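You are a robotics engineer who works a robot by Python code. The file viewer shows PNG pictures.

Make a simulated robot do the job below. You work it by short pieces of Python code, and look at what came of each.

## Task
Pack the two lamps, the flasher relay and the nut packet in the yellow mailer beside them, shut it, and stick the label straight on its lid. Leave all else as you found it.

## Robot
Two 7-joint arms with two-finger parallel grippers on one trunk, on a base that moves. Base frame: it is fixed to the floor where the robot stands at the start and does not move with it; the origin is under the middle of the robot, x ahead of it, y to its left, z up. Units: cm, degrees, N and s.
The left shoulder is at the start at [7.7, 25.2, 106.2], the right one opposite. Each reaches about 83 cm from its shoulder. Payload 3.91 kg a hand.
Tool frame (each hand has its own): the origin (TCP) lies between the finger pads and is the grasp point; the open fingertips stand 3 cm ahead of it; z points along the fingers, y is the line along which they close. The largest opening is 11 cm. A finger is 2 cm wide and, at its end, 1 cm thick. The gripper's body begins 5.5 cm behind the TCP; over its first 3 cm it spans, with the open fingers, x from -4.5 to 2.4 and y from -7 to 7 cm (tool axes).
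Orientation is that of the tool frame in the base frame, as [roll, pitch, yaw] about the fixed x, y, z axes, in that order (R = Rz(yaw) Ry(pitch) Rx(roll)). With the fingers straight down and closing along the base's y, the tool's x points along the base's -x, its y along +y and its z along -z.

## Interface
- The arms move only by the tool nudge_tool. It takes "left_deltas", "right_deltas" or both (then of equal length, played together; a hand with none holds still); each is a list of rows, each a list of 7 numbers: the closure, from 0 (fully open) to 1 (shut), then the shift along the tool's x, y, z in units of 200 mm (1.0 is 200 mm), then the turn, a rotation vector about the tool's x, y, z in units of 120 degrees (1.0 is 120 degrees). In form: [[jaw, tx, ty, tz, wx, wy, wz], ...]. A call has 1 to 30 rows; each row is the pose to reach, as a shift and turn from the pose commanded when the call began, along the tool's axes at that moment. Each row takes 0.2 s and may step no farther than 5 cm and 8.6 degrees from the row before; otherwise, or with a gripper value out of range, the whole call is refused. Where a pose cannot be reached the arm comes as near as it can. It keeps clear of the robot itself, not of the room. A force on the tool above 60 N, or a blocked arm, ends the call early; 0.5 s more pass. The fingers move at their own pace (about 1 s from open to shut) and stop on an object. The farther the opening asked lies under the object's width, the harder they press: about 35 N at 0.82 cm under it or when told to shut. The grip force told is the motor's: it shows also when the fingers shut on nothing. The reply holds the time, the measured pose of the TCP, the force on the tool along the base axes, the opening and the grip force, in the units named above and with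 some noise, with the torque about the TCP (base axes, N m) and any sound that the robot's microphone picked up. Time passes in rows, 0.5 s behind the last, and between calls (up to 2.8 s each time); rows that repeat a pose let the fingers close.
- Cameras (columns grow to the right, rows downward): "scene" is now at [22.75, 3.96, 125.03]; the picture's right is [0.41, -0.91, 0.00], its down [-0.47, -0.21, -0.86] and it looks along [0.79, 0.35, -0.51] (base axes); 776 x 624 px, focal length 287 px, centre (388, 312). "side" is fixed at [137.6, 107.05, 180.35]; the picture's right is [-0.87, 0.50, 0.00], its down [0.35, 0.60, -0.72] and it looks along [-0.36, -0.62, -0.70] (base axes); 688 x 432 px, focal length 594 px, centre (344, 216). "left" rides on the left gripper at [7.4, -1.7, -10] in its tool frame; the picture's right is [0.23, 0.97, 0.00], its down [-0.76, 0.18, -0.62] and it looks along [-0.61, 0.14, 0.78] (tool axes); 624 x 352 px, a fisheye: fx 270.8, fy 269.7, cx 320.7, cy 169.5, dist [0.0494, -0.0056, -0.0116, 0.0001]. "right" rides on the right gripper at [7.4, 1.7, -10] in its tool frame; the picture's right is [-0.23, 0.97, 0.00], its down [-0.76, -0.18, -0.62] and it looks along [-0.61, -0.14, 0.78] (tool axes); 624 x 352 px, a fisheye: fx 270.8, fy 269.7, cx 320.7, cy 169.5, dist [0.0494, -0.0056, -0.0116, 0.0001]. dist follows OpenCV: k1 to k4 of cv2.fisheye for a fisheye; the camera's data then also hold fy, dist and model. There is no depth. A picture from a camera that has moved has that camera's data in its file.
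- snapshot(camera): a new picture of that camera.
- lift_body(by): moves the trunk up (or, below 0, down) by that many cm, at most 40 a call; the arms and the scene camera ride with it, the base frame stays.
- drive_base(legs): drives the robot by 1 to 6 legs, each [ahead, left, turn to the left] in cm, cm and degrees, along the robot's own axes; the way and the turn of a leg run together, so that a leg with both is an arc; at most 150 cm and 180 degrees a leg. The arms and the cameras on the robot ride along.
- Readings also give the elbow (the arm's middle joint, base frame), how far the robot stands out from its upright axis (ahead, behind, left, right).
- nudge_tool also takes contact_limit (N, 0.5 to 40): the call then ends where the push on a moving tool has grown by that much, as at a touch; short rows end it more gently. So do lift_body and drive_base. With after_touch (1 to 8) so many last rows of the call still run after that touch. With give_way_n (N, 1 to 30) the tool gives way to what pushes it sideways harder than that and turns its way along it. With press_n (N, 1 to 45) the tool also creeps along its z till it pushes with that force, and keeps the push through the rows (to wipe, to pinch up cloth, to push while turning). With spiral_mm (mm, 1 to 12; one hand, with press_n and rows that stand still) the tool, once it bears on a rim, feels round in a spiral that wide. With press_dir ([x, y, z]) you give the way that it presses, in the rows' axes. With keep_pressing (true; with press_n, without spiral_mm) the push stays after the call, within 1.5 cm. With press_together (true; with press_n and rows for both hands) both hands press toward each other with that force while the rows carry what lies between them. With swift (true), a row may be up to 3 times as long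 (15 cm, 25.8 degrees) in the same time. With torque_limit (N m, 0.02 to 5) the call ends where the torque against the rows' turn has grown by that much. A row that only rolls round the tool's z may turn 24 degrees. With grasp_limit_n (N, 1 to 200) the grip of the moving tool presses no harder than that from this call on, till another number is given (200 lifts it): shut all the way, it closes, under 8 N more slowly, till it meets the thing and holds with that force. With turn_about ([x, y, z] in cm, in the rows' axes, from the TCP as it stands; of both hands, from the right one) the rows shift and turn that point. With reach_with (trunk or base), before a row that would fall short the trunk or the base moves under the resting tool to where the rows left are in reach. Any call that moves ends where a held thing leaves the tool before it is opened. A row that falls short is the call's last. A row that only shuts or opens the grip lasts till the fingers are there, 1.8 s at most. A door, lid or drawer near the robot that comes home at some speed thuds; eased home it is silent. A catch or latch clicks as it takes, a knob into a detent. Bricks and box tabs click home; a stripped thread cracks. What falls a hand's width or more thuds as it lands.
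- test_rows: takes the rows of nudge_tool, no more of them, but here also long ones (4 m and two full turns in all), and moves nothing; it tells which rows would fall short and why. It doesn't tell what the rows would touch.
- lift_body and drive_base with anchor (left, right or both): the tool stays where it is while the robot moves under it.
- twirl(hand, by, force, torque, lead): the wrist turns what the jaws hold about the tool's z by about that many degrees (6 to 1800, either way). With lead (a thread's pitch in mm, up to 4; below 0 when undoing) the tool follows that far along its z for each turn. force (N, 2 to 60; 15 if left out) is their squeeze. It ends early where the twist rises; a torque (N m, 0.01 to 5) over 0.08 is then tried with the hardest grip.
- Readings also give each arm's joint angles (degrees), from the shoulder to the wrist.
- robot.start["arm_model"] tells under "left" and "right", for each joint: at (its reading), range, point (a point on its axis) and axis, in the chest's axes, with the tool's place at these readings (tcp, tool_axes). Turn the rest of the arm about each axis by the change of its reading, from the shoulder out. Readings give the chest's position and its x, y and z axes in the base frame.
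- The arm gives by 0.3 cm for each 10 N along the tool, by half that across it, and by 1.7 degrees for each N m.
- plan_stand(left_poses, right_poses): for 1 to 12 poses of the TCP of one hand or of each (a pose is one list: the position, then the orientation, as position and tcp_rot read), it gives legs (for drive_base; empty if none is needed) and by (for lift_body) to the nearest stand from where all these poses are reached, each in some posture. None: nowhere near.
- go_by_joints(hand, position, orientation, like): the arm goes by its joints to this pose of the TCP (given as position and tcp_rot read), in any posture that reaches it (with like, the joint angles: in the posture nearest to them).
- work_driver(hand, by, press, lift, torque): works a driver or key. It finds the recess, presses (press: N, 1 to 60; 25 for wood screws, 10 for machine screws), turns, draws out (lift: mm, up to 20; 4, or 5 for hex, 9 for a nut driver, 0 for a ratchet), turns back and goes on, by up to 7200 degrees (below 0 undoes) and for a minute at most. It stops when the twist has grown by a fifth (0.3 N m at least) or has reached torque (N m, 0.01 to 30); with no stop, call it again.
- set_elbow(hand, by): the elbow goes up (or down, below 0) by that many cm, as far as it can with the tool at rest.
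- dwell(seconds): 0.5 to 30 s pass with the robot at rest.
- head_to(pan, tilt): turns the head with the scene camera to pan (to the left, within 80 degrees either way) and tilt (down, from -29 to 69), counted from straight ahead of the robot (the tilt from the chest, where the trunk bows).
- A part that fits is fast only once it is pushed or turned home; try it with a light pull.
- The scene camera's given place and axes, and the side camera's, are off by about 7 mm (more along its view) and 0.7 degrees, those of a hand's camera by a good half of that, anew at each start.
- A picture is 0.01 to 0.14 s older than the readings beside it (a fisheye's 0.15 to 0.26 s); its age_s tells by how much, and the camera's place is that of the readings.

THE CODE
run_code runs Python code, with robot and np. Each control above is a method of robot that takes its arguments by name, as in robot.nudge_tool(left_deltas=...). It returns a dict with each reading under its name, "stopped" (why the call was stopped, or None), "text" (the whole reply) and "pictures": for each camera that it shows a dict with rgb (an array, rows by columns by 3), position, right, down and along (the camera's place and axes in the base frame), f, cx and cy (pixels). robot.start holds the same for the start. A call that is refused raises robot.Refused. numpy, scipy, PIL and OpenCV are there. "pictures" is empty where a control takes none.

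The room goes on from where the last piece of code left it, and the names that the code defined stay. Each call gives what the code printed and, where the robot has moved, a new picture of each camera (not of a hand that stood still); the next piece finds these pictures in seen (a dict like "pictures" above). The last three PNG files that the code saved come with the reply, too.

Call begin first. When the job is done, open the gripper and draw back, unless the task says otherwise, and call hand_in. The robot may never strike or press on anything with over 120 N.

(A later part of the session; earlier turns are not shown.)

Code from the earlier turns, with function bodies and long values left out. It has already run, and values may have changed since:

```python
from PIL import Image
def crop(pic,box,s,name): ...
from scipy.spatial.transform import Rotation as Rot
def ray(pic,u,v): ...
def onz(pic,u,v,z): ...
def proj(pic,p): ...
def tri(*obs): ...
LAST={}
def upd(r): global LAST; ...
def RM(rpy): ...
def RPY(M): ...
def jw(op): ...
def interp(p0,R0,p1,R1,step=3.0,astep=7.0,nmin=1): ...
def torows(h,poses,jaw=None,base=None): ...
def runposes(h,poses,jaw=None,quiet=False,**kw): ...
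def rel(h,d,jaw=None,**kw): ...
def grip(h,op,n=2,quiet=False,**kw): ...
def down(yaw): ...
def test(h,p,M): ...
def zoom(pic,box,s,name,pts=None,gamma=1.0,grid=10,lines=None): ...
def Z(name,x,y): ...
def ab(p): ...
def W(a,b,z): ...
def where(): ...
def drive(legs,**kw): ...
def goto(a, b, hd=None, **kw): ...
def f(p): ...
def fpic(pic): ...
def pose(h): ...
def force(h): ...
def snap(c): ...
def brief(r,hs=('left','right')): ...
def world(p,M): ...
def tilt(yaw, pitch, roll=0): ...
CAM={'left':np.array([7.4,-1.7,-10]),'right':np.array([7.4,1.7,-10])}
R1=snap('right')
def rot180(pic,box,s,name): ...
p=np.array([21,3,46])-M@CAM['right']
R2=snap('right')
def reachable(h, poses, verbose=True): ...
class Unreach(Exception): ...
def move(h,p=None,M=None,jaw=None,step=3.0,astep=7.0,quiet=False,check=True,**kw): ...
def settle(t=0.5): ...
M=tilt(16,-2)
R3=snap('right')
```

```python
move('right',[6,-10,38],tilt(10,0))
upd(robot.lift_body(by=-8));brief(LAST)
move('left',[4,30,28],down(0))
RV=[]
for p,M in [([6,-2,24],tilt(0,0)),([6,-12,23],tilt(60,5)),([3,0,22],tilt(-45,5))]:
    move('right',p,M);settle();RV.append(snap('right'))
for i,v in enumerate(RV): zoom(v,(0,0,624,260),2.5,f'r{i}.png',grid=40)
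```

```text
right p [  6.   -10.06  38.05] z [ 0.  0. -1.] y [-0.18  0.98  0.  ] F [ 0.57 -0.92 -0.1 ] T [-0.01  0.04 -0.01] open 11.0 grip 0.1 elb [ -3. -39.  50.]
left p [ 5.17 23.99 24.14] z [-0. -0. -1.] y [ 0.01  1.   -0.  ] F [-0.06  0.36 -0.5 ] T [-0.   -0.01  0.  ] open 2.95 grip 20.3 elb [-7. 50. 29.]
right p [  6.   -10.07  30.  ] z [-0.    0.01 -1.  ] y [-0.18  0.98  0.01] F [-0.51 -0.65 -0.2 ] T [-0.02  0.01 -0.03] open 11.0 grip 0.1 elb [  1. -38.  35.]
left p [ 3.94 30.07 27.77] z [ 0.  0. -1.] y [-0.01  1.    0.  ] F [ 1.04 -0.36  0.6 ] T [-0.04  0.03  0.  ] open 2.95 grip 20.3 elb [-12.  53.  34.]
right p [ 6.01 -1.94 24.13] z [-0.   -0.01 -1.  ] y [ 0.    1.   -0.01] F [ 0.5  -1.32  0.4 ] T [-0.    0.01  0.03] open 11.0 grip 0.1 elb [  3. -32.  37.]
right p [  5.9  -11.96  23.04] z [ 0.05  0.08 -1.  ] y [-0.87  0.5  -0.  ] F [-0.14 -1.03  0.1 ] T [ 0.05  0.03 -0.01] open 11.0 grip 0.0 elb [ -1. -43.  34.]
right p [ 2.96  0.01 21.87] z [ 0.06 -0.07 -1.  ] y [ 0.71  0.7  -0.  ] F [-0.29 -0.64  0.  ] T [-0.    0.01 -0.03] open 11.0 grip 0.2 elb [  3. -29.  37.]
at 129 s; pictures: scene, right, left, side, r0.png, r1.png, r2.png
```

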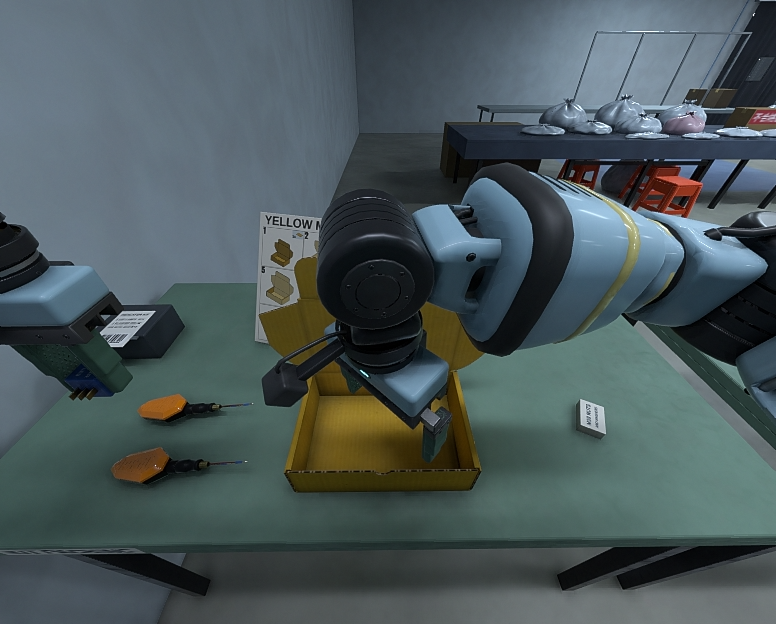

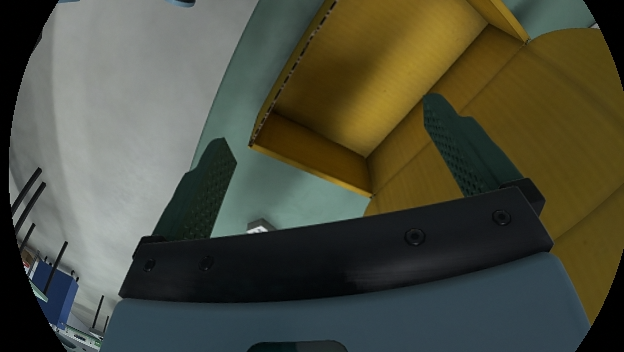

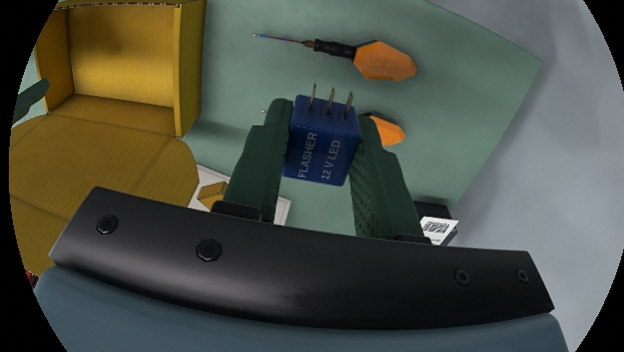

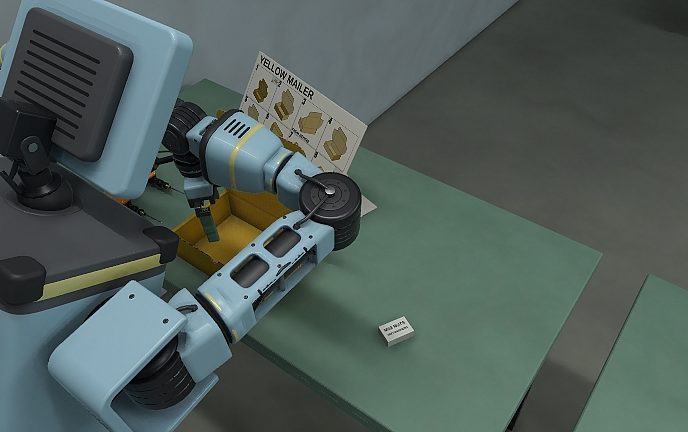

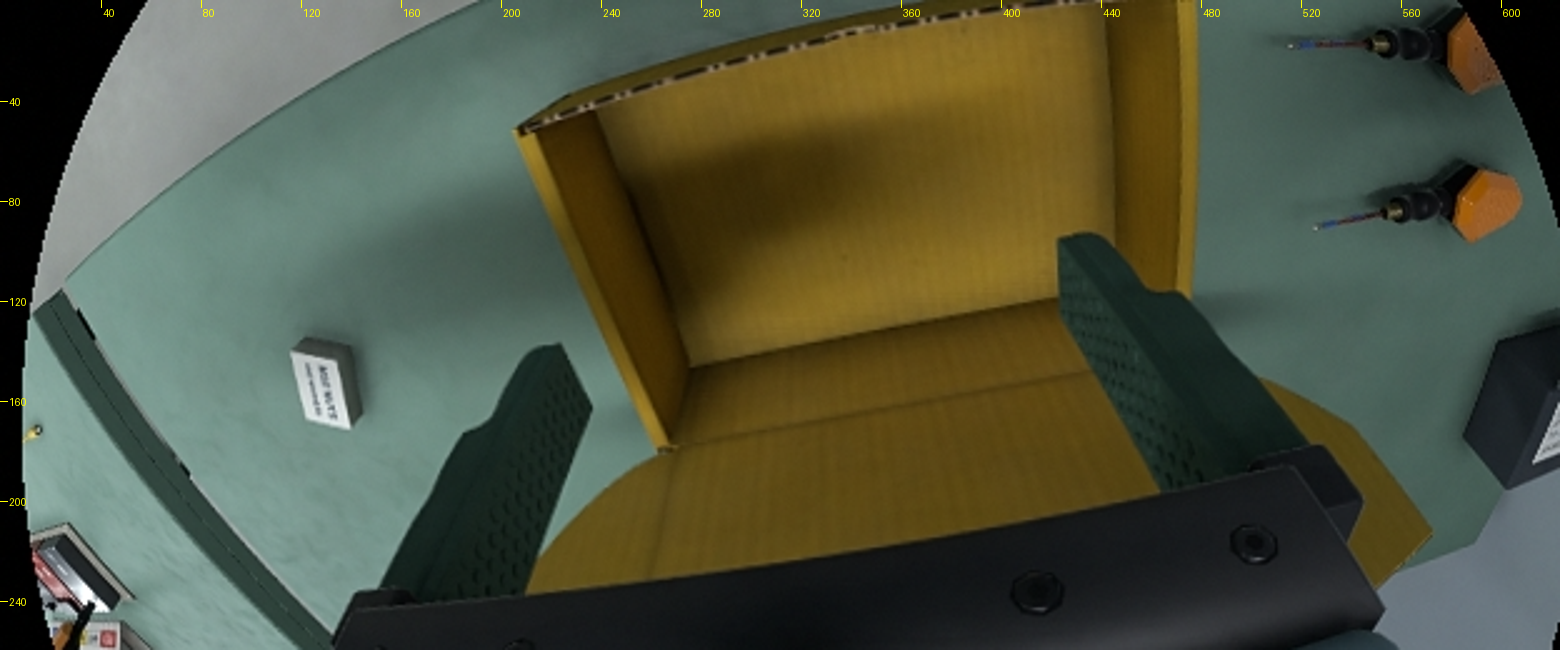

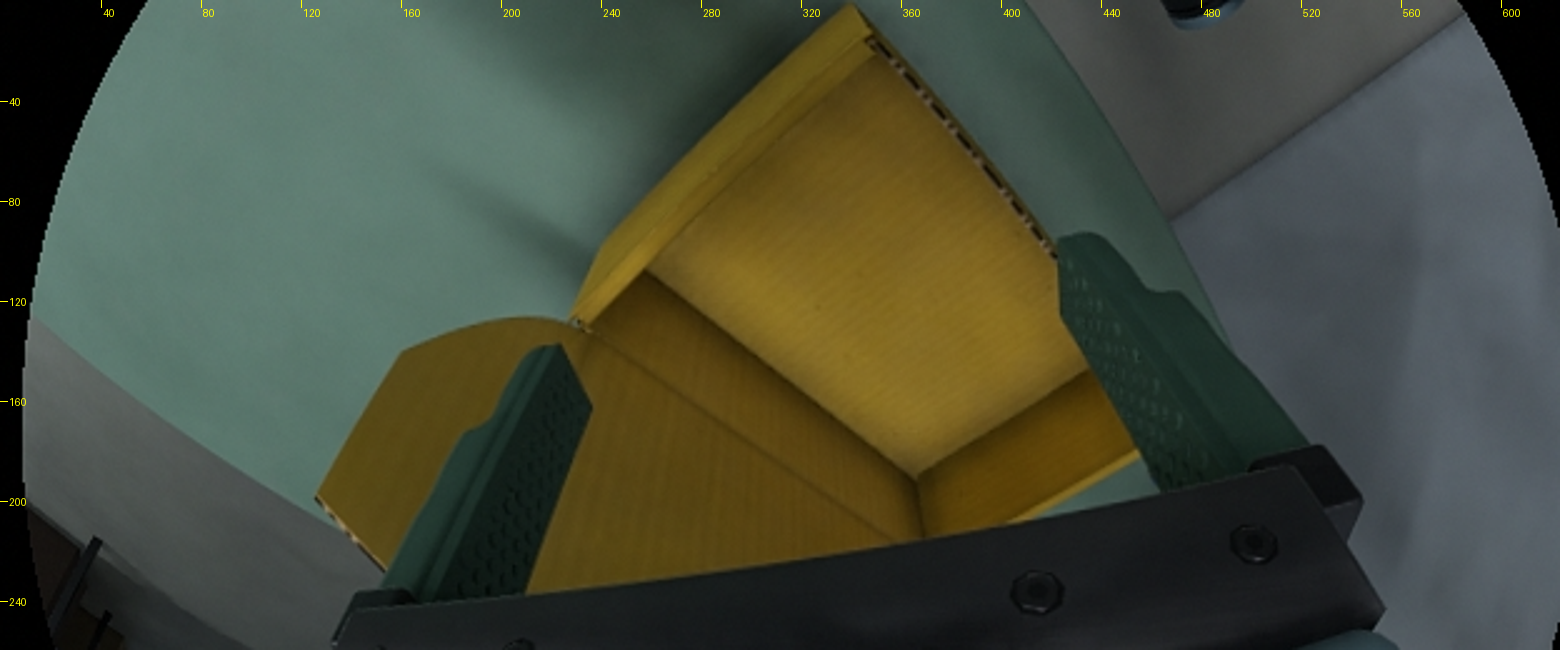

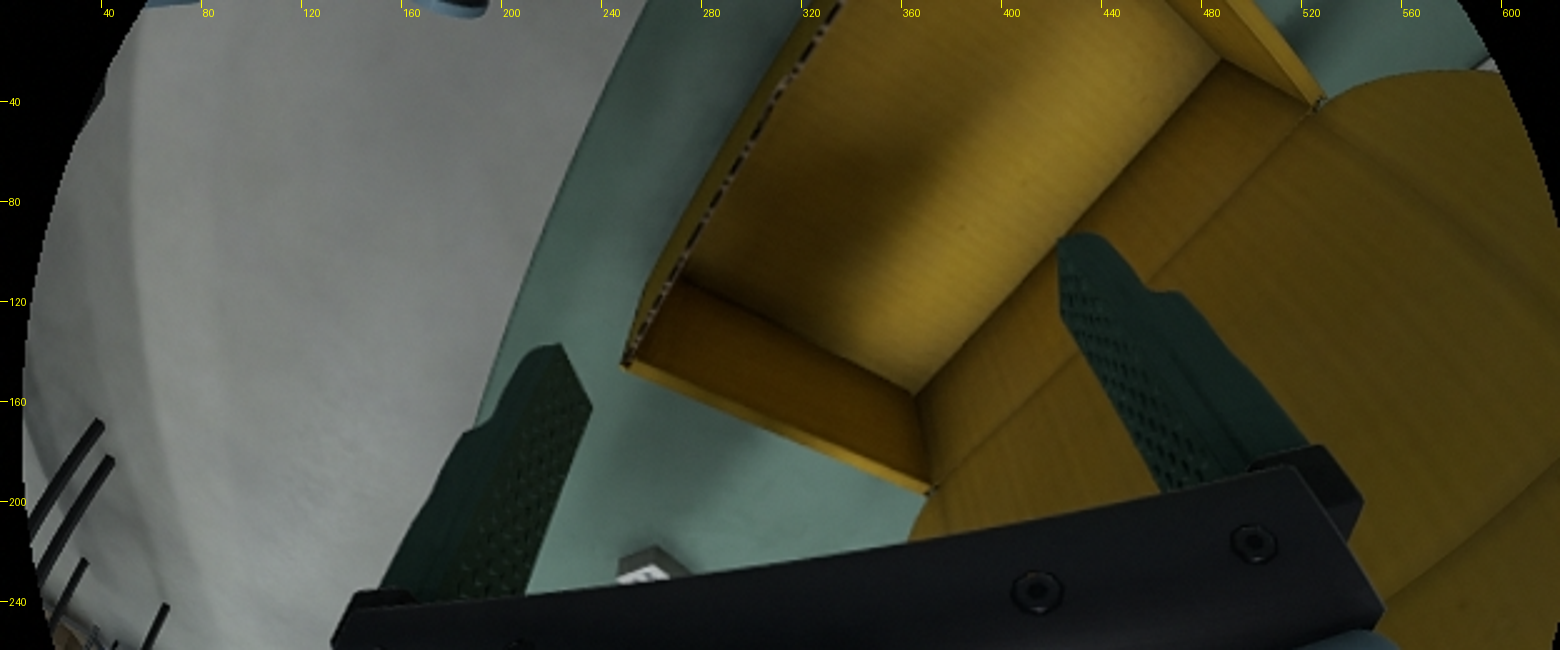

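```python
N0=onz(*Z('r0.png',322,388),1.8);print(N0)
move('right',[3,-20,22],tilt(0,0))
NV=[]
for d,M in [([-3,0,14],tilt(0,0)),([-4,6,10],tilt(-60,0)),([-4,-3,10],tilt(70,0)),([-7,0,9],tilt(0,25)),([0,0,8],tilt(0,0)),([1,-7,18],tilt(20,-12))]:
    try:
        move('right',N0+np.array(d),M,quiet=True);settle();NV.append(snap('right'))
    except Unreach: pass
def sheet(pics,p,half,s,name,cols=3,pts=None):
    ims=[]
    for v in pics:
        u=proj(v,p); zoom(v,(u[0]-half,u[1]-half,u[0]+half,u[1]+half),s,'tmp.png',pts=pts,grid=20); ims.append(Image.open('tmp.png').copy())
    import os; os.remove('tmp.png')
    w,h=ims[0].size; out=Image.new('RGB',(w*cols,h*((len(ims)+cols-1)//cols)))
    for i,im in enumerate(ims): out.paste(im,((i%cols)*w,(i//cols)*h))
    out.save(name)
sheet(NV,N0,60,4,'a.png')
```

```text
[ 13.14 -38.     1.8 ]
right p [  3.13 -19.99  21.84] z [ 0.    0.01 -1.  ] y [-0.    1.    0.01] F [-0.54  0.02 -0.2 ] T [0.02 0.04 0.01] open 11.0 grip 0.1 elb [ -6. -49.  34.]
at 147 s; pictures: scene, right, side, a.png
```

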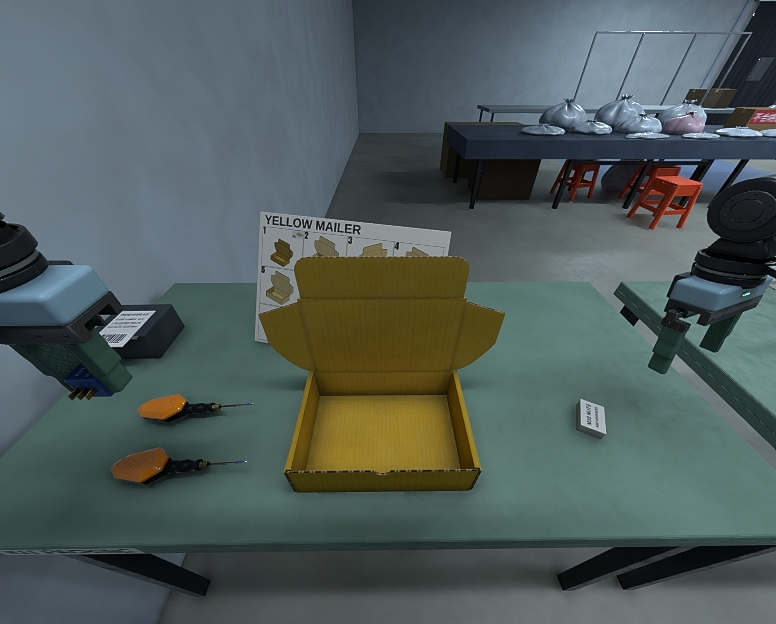

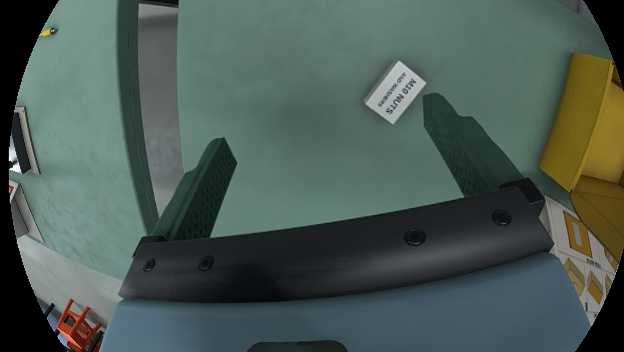

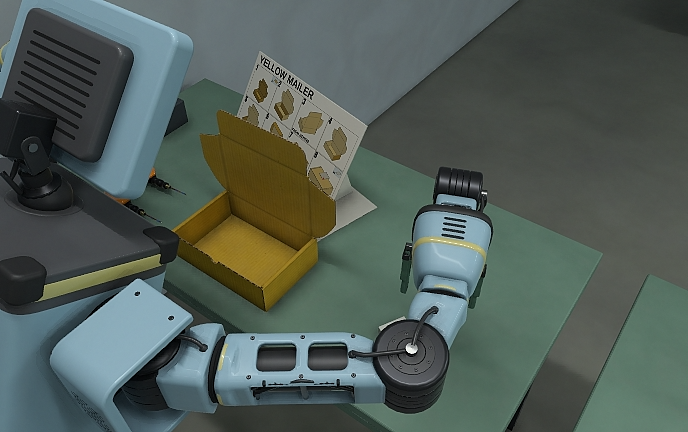

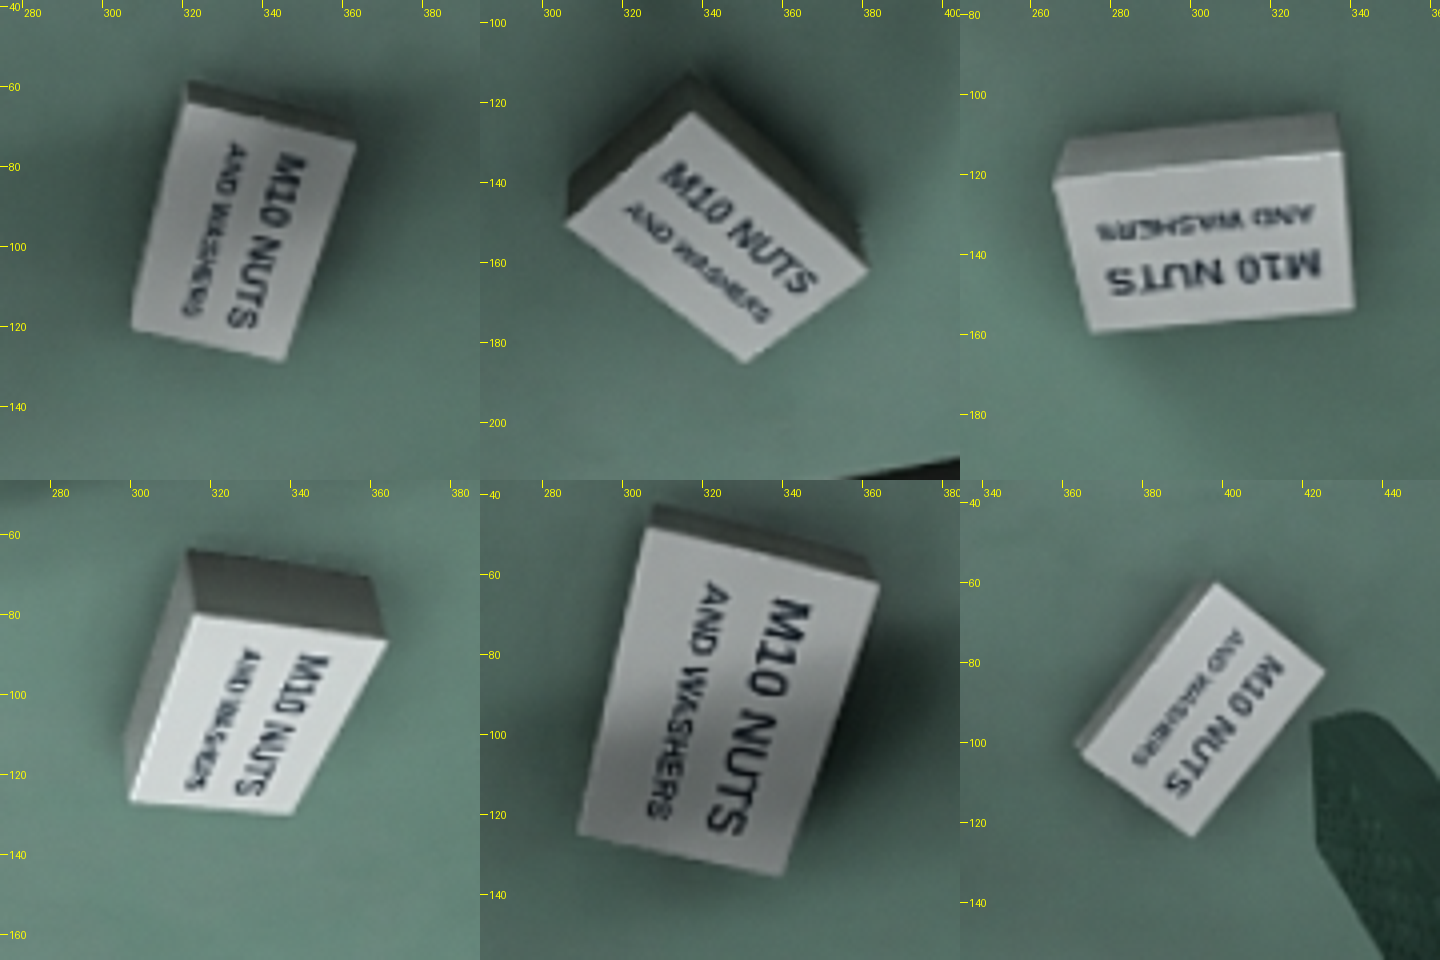

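```python
from scipy.optimize import least_squares
def sheetuv(pics,p,half,s,i,x,y,cols=3):
    v=pics[i];u=proj(v,p);b0,b1=int(round(u[0]-half)),int(round(u[1]-half));w=2*half*s
    return (v,(x-(i%cols)*w)/s+b0-0.5,(y-(i//cols)*w)/s+b1-0.5)
def corr(pic,c):
    q=dict(pic);C=np.array([pic['right'],pic['down'],pic['along']]).T
    U,_,Vt=np.linalg.svd(C);C=U@Vt
    q['position']=pic['position']+C@c[:3];C2=C@Rot.from_rotvec(np.radians(c[3:6])).as_matrix()
    q['right'],q['down'],q['along']=C2.T;return q
obsR={}
cs=[[(357,144),(285,362),(131,328),(187,101)],[(692,111),(870,269),(744,364),(565,224)],[(1355,309),(1091,333),(1053,180),(1342,152)],[(389,641),(292,815),(129,801),(195,613)],[(880,583),(782,878),(577,833),(647,527)],[(1327,671),(1192,838),(1080,755),(1216,581)]]
for i,cc in enumerate(cs):
    for k,(x,y) in enumerate(cc): obsR.setdefault(f'n{k}',[]).append(sheetuv(NV,N0,60,4,i,x,y))
obsR['n1'].append(Z('r0.png',351,430));obsR['n3'].append(Z('r0.png',290,351))
obsR['FRt']=[Z('r0.png',513,131),Z('r2.png',621,368),Z('r1.png',872,30)]
obsR['BRi']=[Z('r0.png',690,367),Z('r2.png',914,397)]
obsR['BLi']=[Z('r1.png',917,477),Z('r2.png',1222,58)]
obsR['BRt']=[Z('r0.png',660,453),Z('r1.png',570,318),Z('r2.png',927,495)]
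def bundle(obs,c0=np.zeros(6),prior=(0.4,0.5),extra=None):
    names=list(obs);X0=np.array([tri(*obs[n])[0] for n in names])
    def res(x):
        c=x[:6];X=x[6:].reshape(-1,3);r=[c[:3]/prior[0]*0.7,c[3:]/prior[1]*0.7]
        for n,p in zip(names,X):
            for pic,u,v in obs[n]: r.append(proj(corr(pic,c),p)-[u,v])
        if extra: r.append(extra(c,dict(zip(names,X))))
        return np.concatenate(r)
    x0=np.r_[c0,X0.ravel()];print('rms before',np.sqrt(np.mean(res(x0)[6:]**2)))
    s=least_squares(res,x0,loss='soft_l1');print('rms',np.sqrt(np.mean(s.fun[6:]**2)),'c',s.x[:6])
    print('sd',np.sqrt(np.diag(np.linalg.inv(s.jac.T@s.jac)))[:6]*0.7)
    return s.x[:6],dict(zip(names,s.x[6:].reshape(-1,3)))
cR,X=bundle(obsR)
for k,v in X.items():print(k,v)
# fingertip check
v=corr(NV[4],cR);p,M=v['tool']
tips=[p+M@np.array([x,y,3]) for x in(-1,1) for y in(-5.5,5.5)]
zoom(v,(180,70,480,200),5,'a.png',pts=tips,grid=20,gamma=0.7)
```

```text
rms before 0.8113269928616479
rms 0.5663156921676795 c [ 0.01  0.22  0.02  0.22 -0.23  0.37]
sd [0.07 0.12 0.11 0.2  0.13 0.13]
n0 [ 11.24 -34.89   2.25]
n1 [ 16.56 -37.64   2.22]
n2 [ 14.7  -41.17   2.24]
n3 [  9.44 -38.39   2.21]
FRt [  1.54 -13.19   8.08]
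BRi [ 18.74 -12.42   0.72]
BLi [18.74 13.24  0.71]
BRt [ 19.14 -13.28   7.77]
at 147 s; pictures: a.png
```

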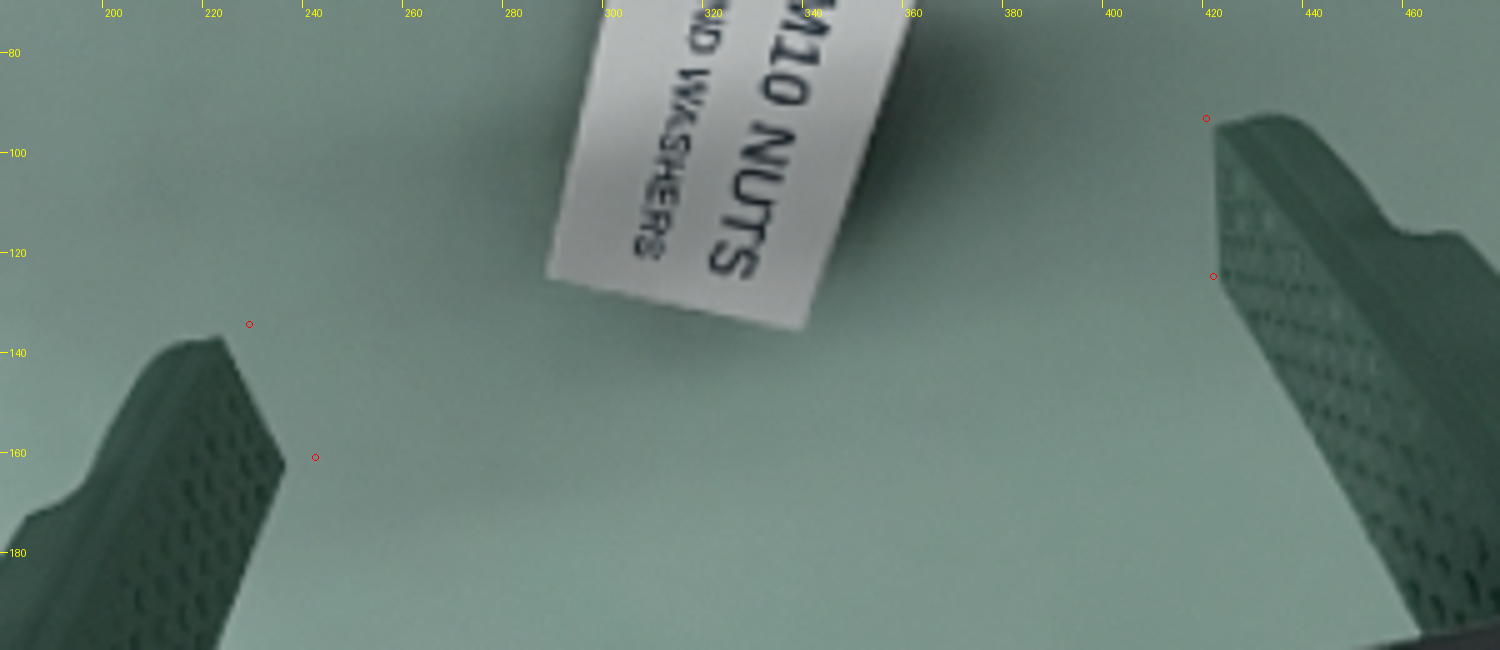

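```python
su=lambda i,x,y: sheetuv(NV,N0,60,4,i,x,y)
obsR['b3']=[su(1,570,178),su(2,1335,113),su(3,188,548),su(4,655,504),su(0,188,81)]
obsR['b0']=[su(1,690,68),su(3,371,576)]
tipobs=[((1,-5.5),Z('a.png',222,335)),((-1,-5.5),Z('a.png',287,465)),((1,5.5),Z('a.png',1213,125)),((-1,5.5),Z('a.png',1219,283))]
def ex(c,X):
    r=[X['b3'][2]/0.05,X['b0'][2]/0.1]
    v=corr(NV[4],c);p,M=v['tool']
    e=np.array([proj(v,p+M@np.array([x,y,3]))-[o[1],o[2]] for (x,y),o in tipobs])
    return np.r_[r,e.mean(0)*0.7]
cR,X=bundle(obsR,extra=ex)
for k,v in X.items():print(k,v)
v=corr(NV[4],cR);p,M=v['tool']
for (x,y),o in tipobs:
    oo,d=ray(v,o[1],o[2]);oo=M.T@(oo-p);d=M.T@d;print(oo+d*(3-oo[2])/d[2])
```

```text
rms before 0.8531668614745503
rms 0.6528119920656541 c [ 0.02  0.09  0.14  0.18 -0.25  0.4 ]
sd [0.06 0.08 0.1  0.17 0.13 0.13]
n0 [ 11.22 -34.88   2.11]
n1 [ 16.54 -37.63   2.07]
n2 [ 14.68 -41.17   2.09]
n3 [  9.42 -38.38   2.07]
FRt [  1.53 -13.18   7.91]
BRi [ 18.71 -12.41   0.59]
BLi [18.74 13.22  0.57]
BRt [ 19.13 -13.28   7.61]
b3 [  9.5  -38.36   0.03]
b0 [ 11.34 -34.81   0.07]
[ 1.07 -5.78  3.  ]
[-0.88 -5.8   3.  ]
[1.01 5.54 3.  ]
[-0.97  5.53  3.  ]
at 147 s; pictures: none, as the robot has not moved
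```

```python
CC={'right':cR,'left':np.zeros(6)}
def snap(c):
    r=robot.snapshot(camera=c); q=fpic(r['pictures'][c])
    if c in('left','right'):
        raw=dict(q); raw['tool']=pose(c); q=corr(raw,CC[c]); q['raw']=raw
    return q
LV=[]
for p,M in [([9,29,16],down(0)),([18,29,16],down(0))]:
    move('left',p,M);settle();LV.append(snap('left'))
for i,v in enumerate(LV): zoom(v,(0,0,624,260),2.5,f'l{i}.png',grid=40)
```

```text
left p [ 8.98 28.98 15.87] z [ 0.  0. -1.] y [0. 1. 0.] F [ 0.14 -0.17  0.5 ] T [ 0.02 -0.02  0.  ] open 2.95 grip 21.0 elb [-10.  53.  30.]
left p [18.05 28.94 16.04] z [ 0.  0. -1.] y [0. 1. 0.] F [ 0.28 -0.35 -0.1 ] T [ 0.02  0.   -0.01] open 2.95 grip 19.7 elb [-5. 48. 30.]
at 151 s; pictures: scene, left, side, l0.png, l1.png
```

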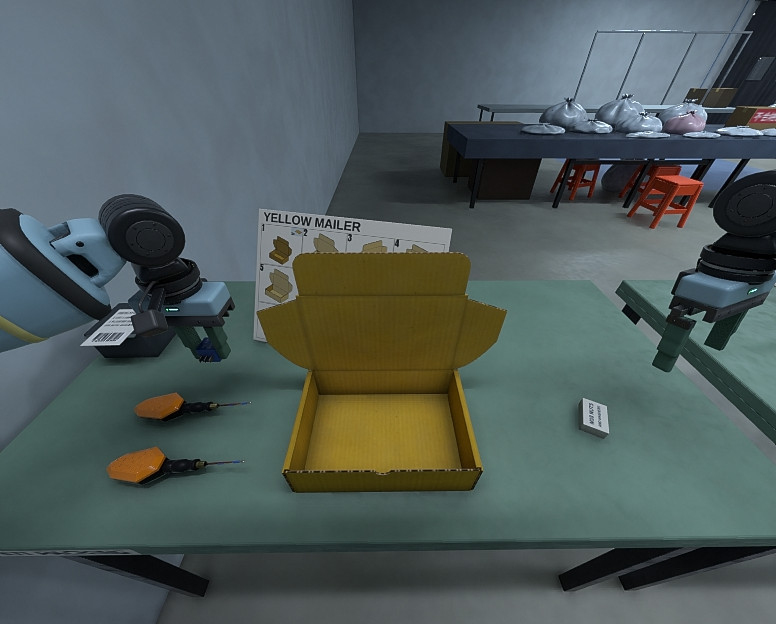

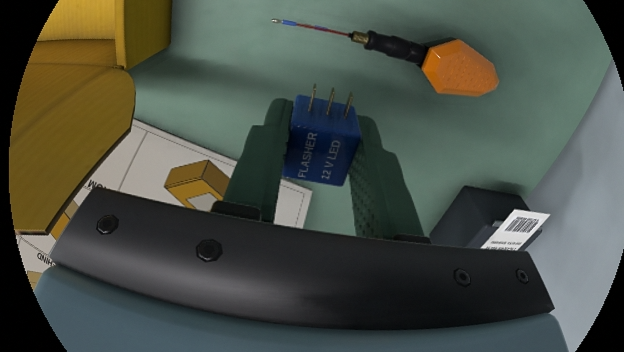

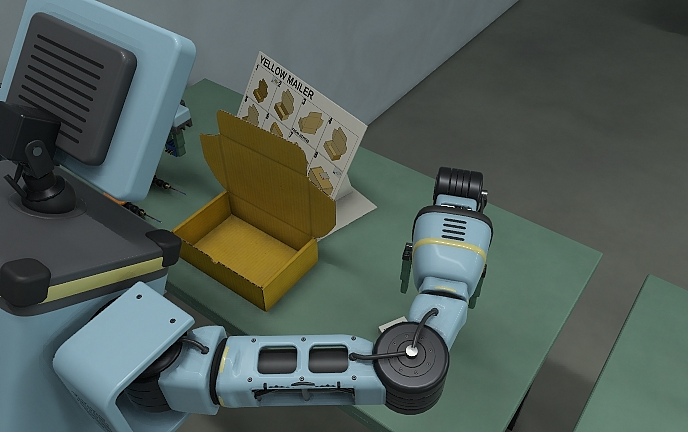

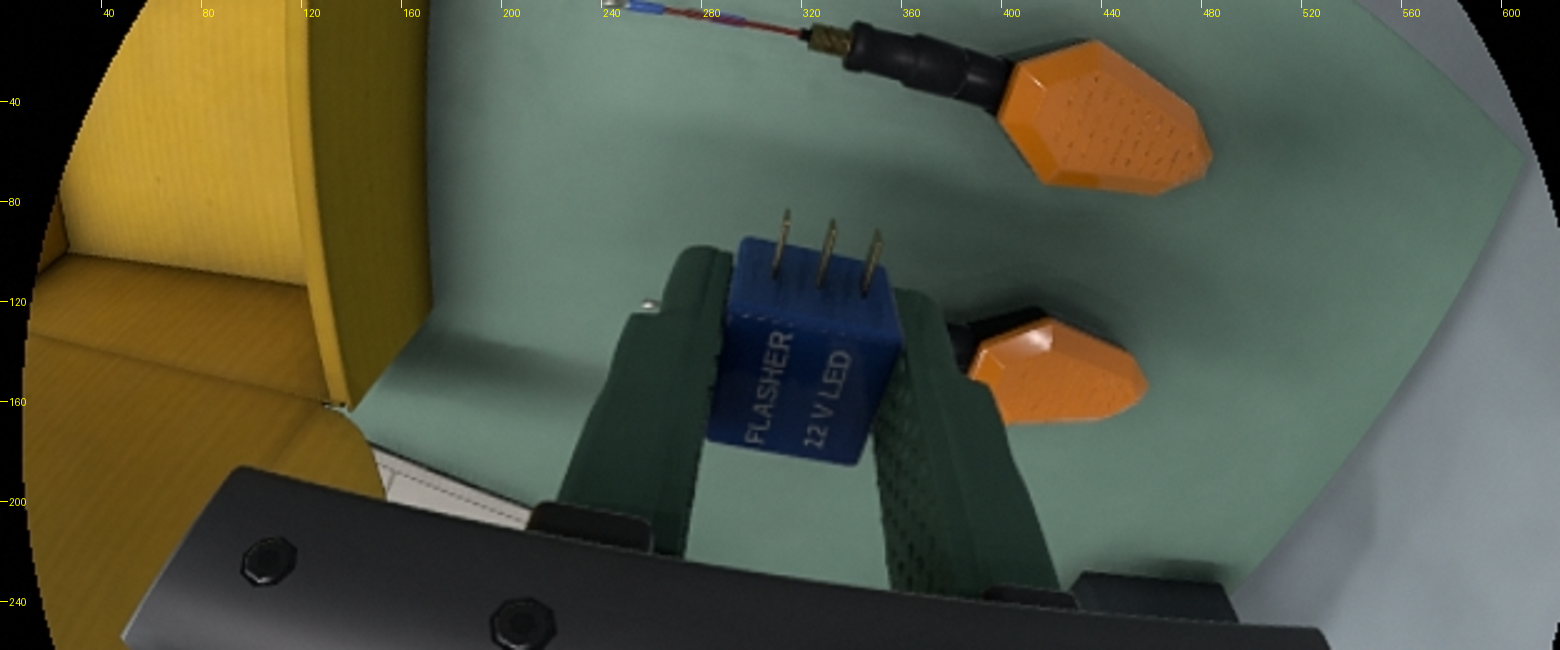

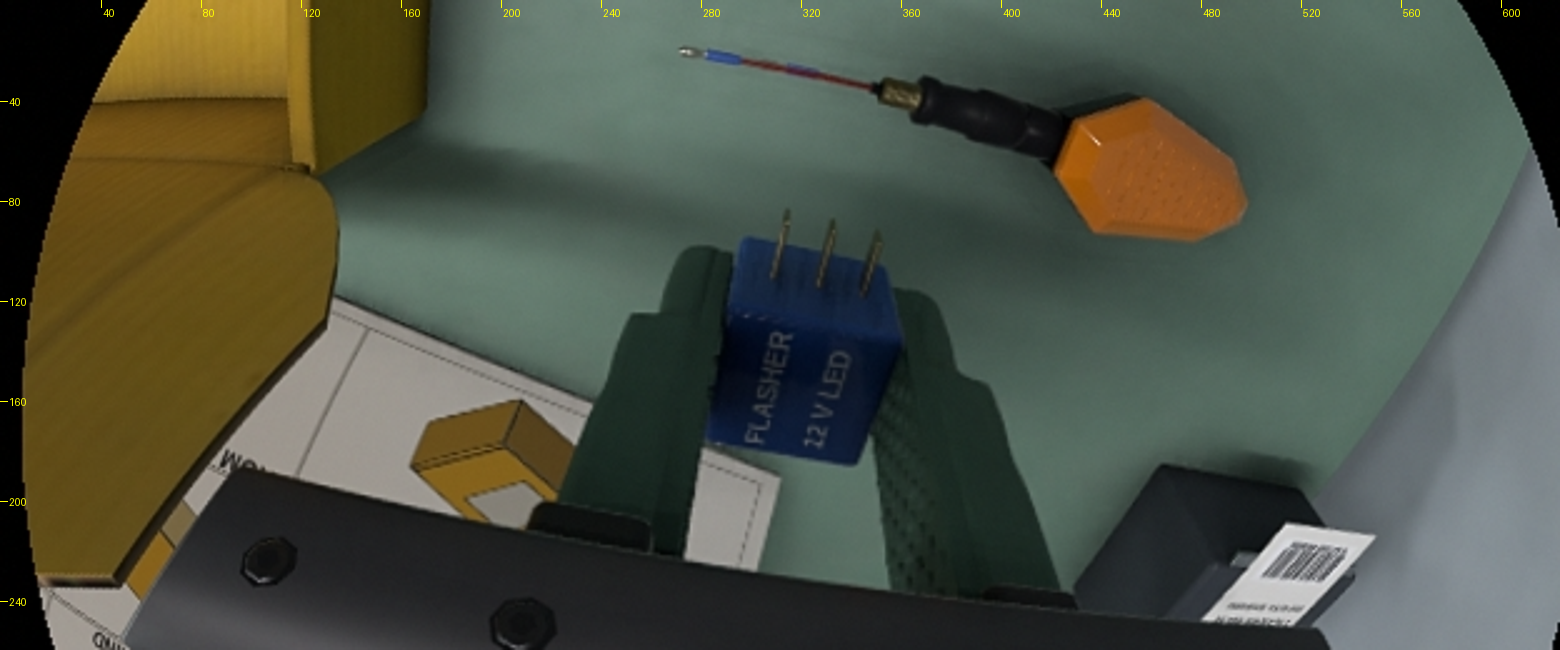

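```python
RVc=[corr(v,cR) for v in RV]
def Zc(name,x,y,c=None):
    pic,u,v=Z(name,x,y); return (corr(pic,cR),u,v)
print('far tip',tri(Z('l0.png',1148,385),Z('l1.png',1248,204)))
print('far corner',tri(Z('l0.png',1052,318),Z('l1.png',1147,98)))
print('far corner b',tri(Z('l0.png',1004,424),Z('l1.png',1095,234)))
print('far wire',tri(Z('l0.png',641,303),Z('l1.png',679,51),Zc('r0.png',1313,228)))
print('far brass',tri(Z('l1.png',881,90),Zc('r0.png',1386,212)))
print('near brass',tri(Z('l0.png',811,37),Zc('r0.png',1372,43)))
print('near wire',tri(Z('l0.png',603,3),Zc('r0.png',1287,46)))
for n,uv in dict(tip=(1213,157),c1=(1098,40),c2=(1045,185),neck=(1003,90)).items(): print(n,onz(*Z('l0.png',*uv),2.6))
print('BLi',tri(Z('l0.png',68,253),Zc('r1.png',917,477),Zc('r2.png',1222,58)))
print('BLb',tri(Z('l0.png',433,307),Z('l1.png',427,110)))
print('BLt',tri(Z('l0.png',350,408),Z('l1.png',316,172),Zc('r2.png',1327,97)))
print('flapL top',tri(Z('l1.png',120,583),Zc('r0.png',1433,533)))
print('flapL mid',tri(Z('l1.png',326,325),Zc('r0.png',1355,427)))
```

```text
far tip (array([13.58, 45.4 ,  3.75]), [0.03, 0.03])
far corner (array([11.45, 39.2 ,  4.3 ]), [0.04, 0.04])
far corner b (array([16.65, 39.36,  4.38]), [0.02, 0.02])
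far wire (array([14.49, 24.06,  4.13]), [0.07, 0.38, 0.41])
far brass (array([14.49, 30.52,  3.32]), [0.4, 0.4])
near brass (array([ 4.46, 28.09,  3.18]), [0.35, 0.35])
near wire (array([ 4.47, 21.54,  3.97]), [0.37, 0.37])
tip [ 3.72 43.79  2.6 ]
c1 [ 1.39 37.51  2.6 ]
c2 [ 7.03 37.61  2.6 ]
neck [ 4.19 34.87  2.6 ]
BLi (array([11.72,  6.82, 11.42]), [2.1, 3.64, 4.02])
BLb (array([17.92, 14.25,  1.52]), [0.01, 0.01])
BLt (array([18.18, 13.95,  8.65]), [0.05, 0.18, 0.18])
flapL top (array([18.49, 18.92, 22.3 ]), [0.15, 0.15])
flapL mid (array([18.39, 19.1 , 15.76]), [0.07, 0.07])
at 151 s; pictures: none, as the robot has not moved
```

```python
move('left',[7,28,17],down(0))
move('left',[6,10,17],down(-45))
move('left',[9,-6,14],down(-90))
settle();LV.append(snap('left'))
print(LAST['left_joint angles'])
```

```text
left p [ 7.17 27.87 17.2 ] z [ 0.  0. -1.] y [-0.  1.  0.] F [ 0.76 -0.01 -0.7 ] T [ 0.   -0.01  0.02] open 2.95 grip 20.2 elb [-10.  53.  31.]
left p [ 5.88 10.07 16.91] z [-0.  0. -1.] y [ 0.71  0.71 -0.  ] F [ 0.59  0.83 -0.2 ] T [ 0.03  0.03 -0.02] open 2.95 grip 20.8 elb [ 1. 40. 30.]
left p [ 9.17 -6.03 14.01] z [ 0.01  0.   -1.  ] y [1.   0.   0.01] F [-1.07 -0.18 -0.3 ] T [-0.01 -0.    0.02] open 2.95 grip 20.6 elb [ 4. 24. 29.]
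[113.4, 4.0, -82.7, 90.8, 84.9, -97.0, -3.3]
at 156 s; pictures: scene, left, side
```

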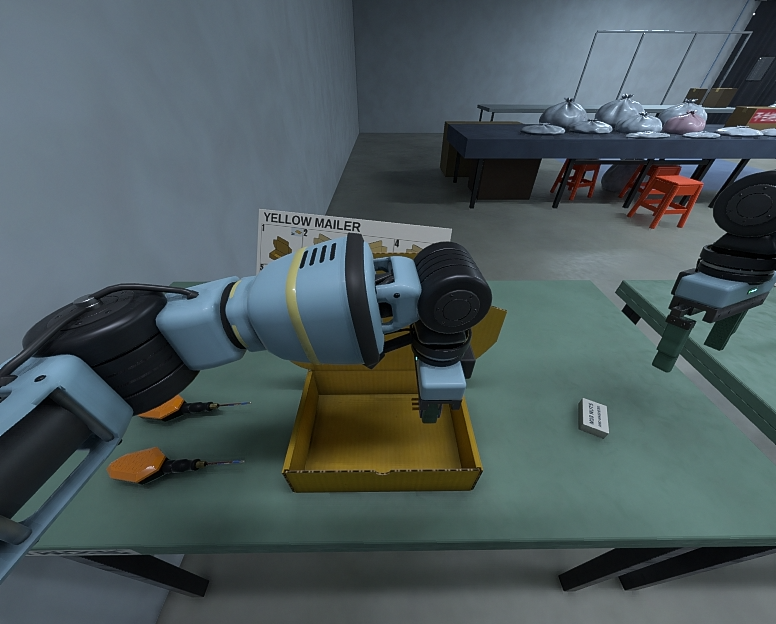

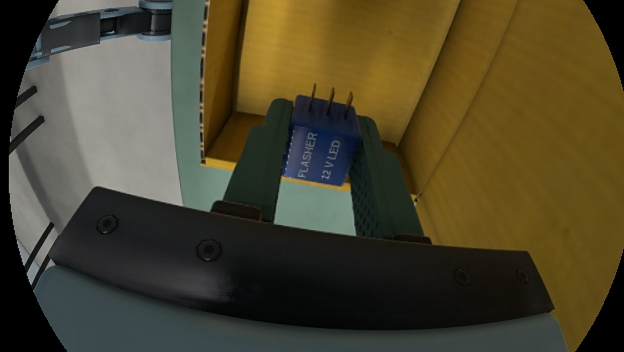

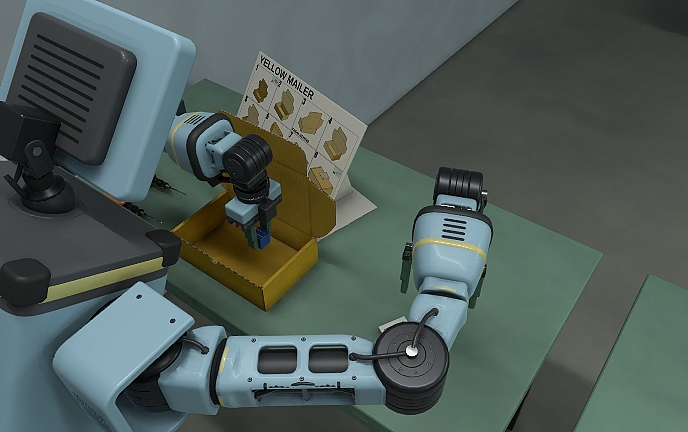

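```python
move('left',[10.4,-6.5,5.2],down(-90))
r=move('left',[10.4,-6.5,3.2],down(-90),step=0.15,contact_limit=2.5)
if r['stopped']:
    grip('left',4.6,n=2)
    rel('left',[-1,0,0.0]) if False else None
    move('left',[10.4,-6.5,13],down(-90))
    settle();LV.append(snap('left'))
```

```text
left p [10.36 -6.61  5.14] z [-0. -0. -1.] y [ 1.   -0.01 -0.  ] F [ 0.1  -0.26  0.  ] T [ 0.01 -0.   -0.01] open 2.95 grip 20.6 elb [ 4. 23. 25.]
STOPPED: stopped in row 12 (left hand): the force on the tool changed by as much as was asked; the commanded pose now lies on the row's line, as far along as the tool got
left p [10.41 -6.38  3.55] z [-0. -0. -1.] y [ 1. -0. -0.] F [-0.21 -0.46  0.2 ] T [ 0.01 -0.   -0.01] open 2.95 grip 20.7 elb [ 3. 23. 24.]
left p [10.41 -6.38  3.55] z [-0. -0. -1.] y [ 1. -0. -0.] F [-0.18  0.08 -0.6 ] T [0. 0. 0.] open 4.64 grip 0.1 elb [ 3. 23. 24.]
left p [10.23 -6.52 13.29] z [ 0.01  0.   -1.  ] y [1.   0.   0.01] F [-0.95 -0.89  0.1 ] T [-0.02  0.02  0.  ] open 4.64 grip 0.0 elb [ 4. 24. 29.]
at 163 s; pictures: scene, left, side
```

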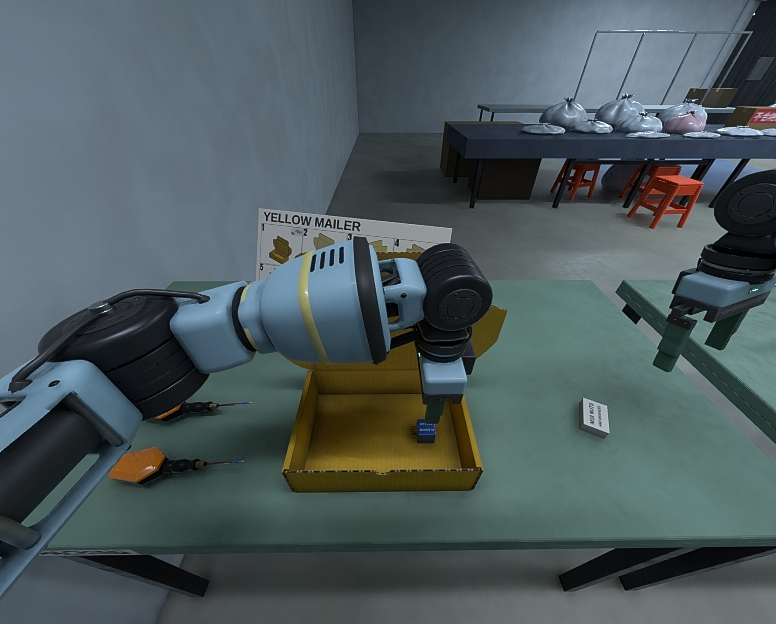

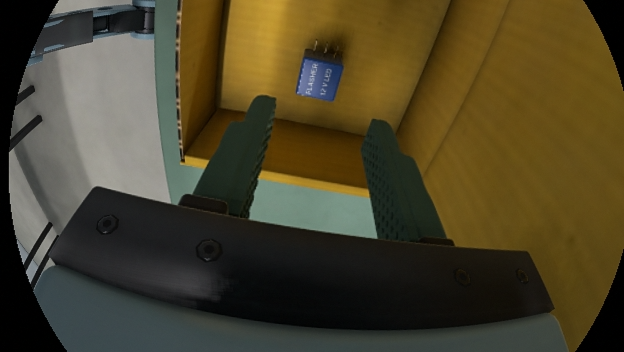

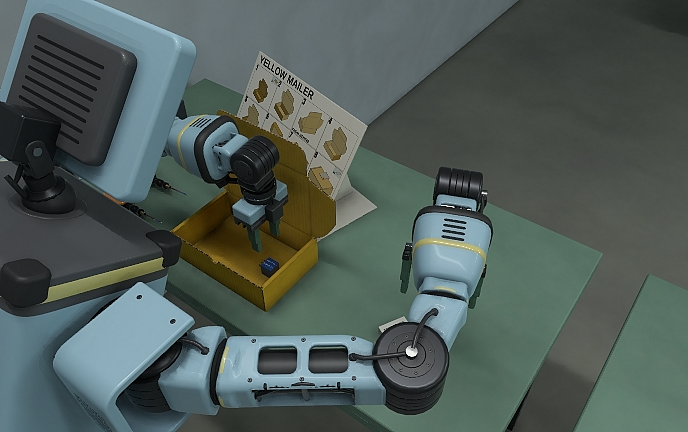

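```python
LC=[LV[-1]]
grip('left',11,quiet=True)
for p,M in [([7,-4,13],tilt(-20,0)),([5,-5,14],tilt(35,0)),([4,2,14],tilt(-10,20)),([6,4,22],tilt(-40,10)),([3,10,20],tilt(-60,25))]:
    try:
        move('left',p,M,quiet=True);settle();LC.append(snap('left'))
    except Unreach: pass
RP=np.array([10.4,-6.4,3.0])
sheet(LC,RP,50,5,'a.png')
zoom(LC[4],(0,0,624,260),2.5,'l0.png',grid=40);zoom(LC[3],(0,0,624,260),2.5,'l1.png',grid=40)
```

```text
at 176 s; pictures: scene, left, side, a.png, l0.png, l1.png
```

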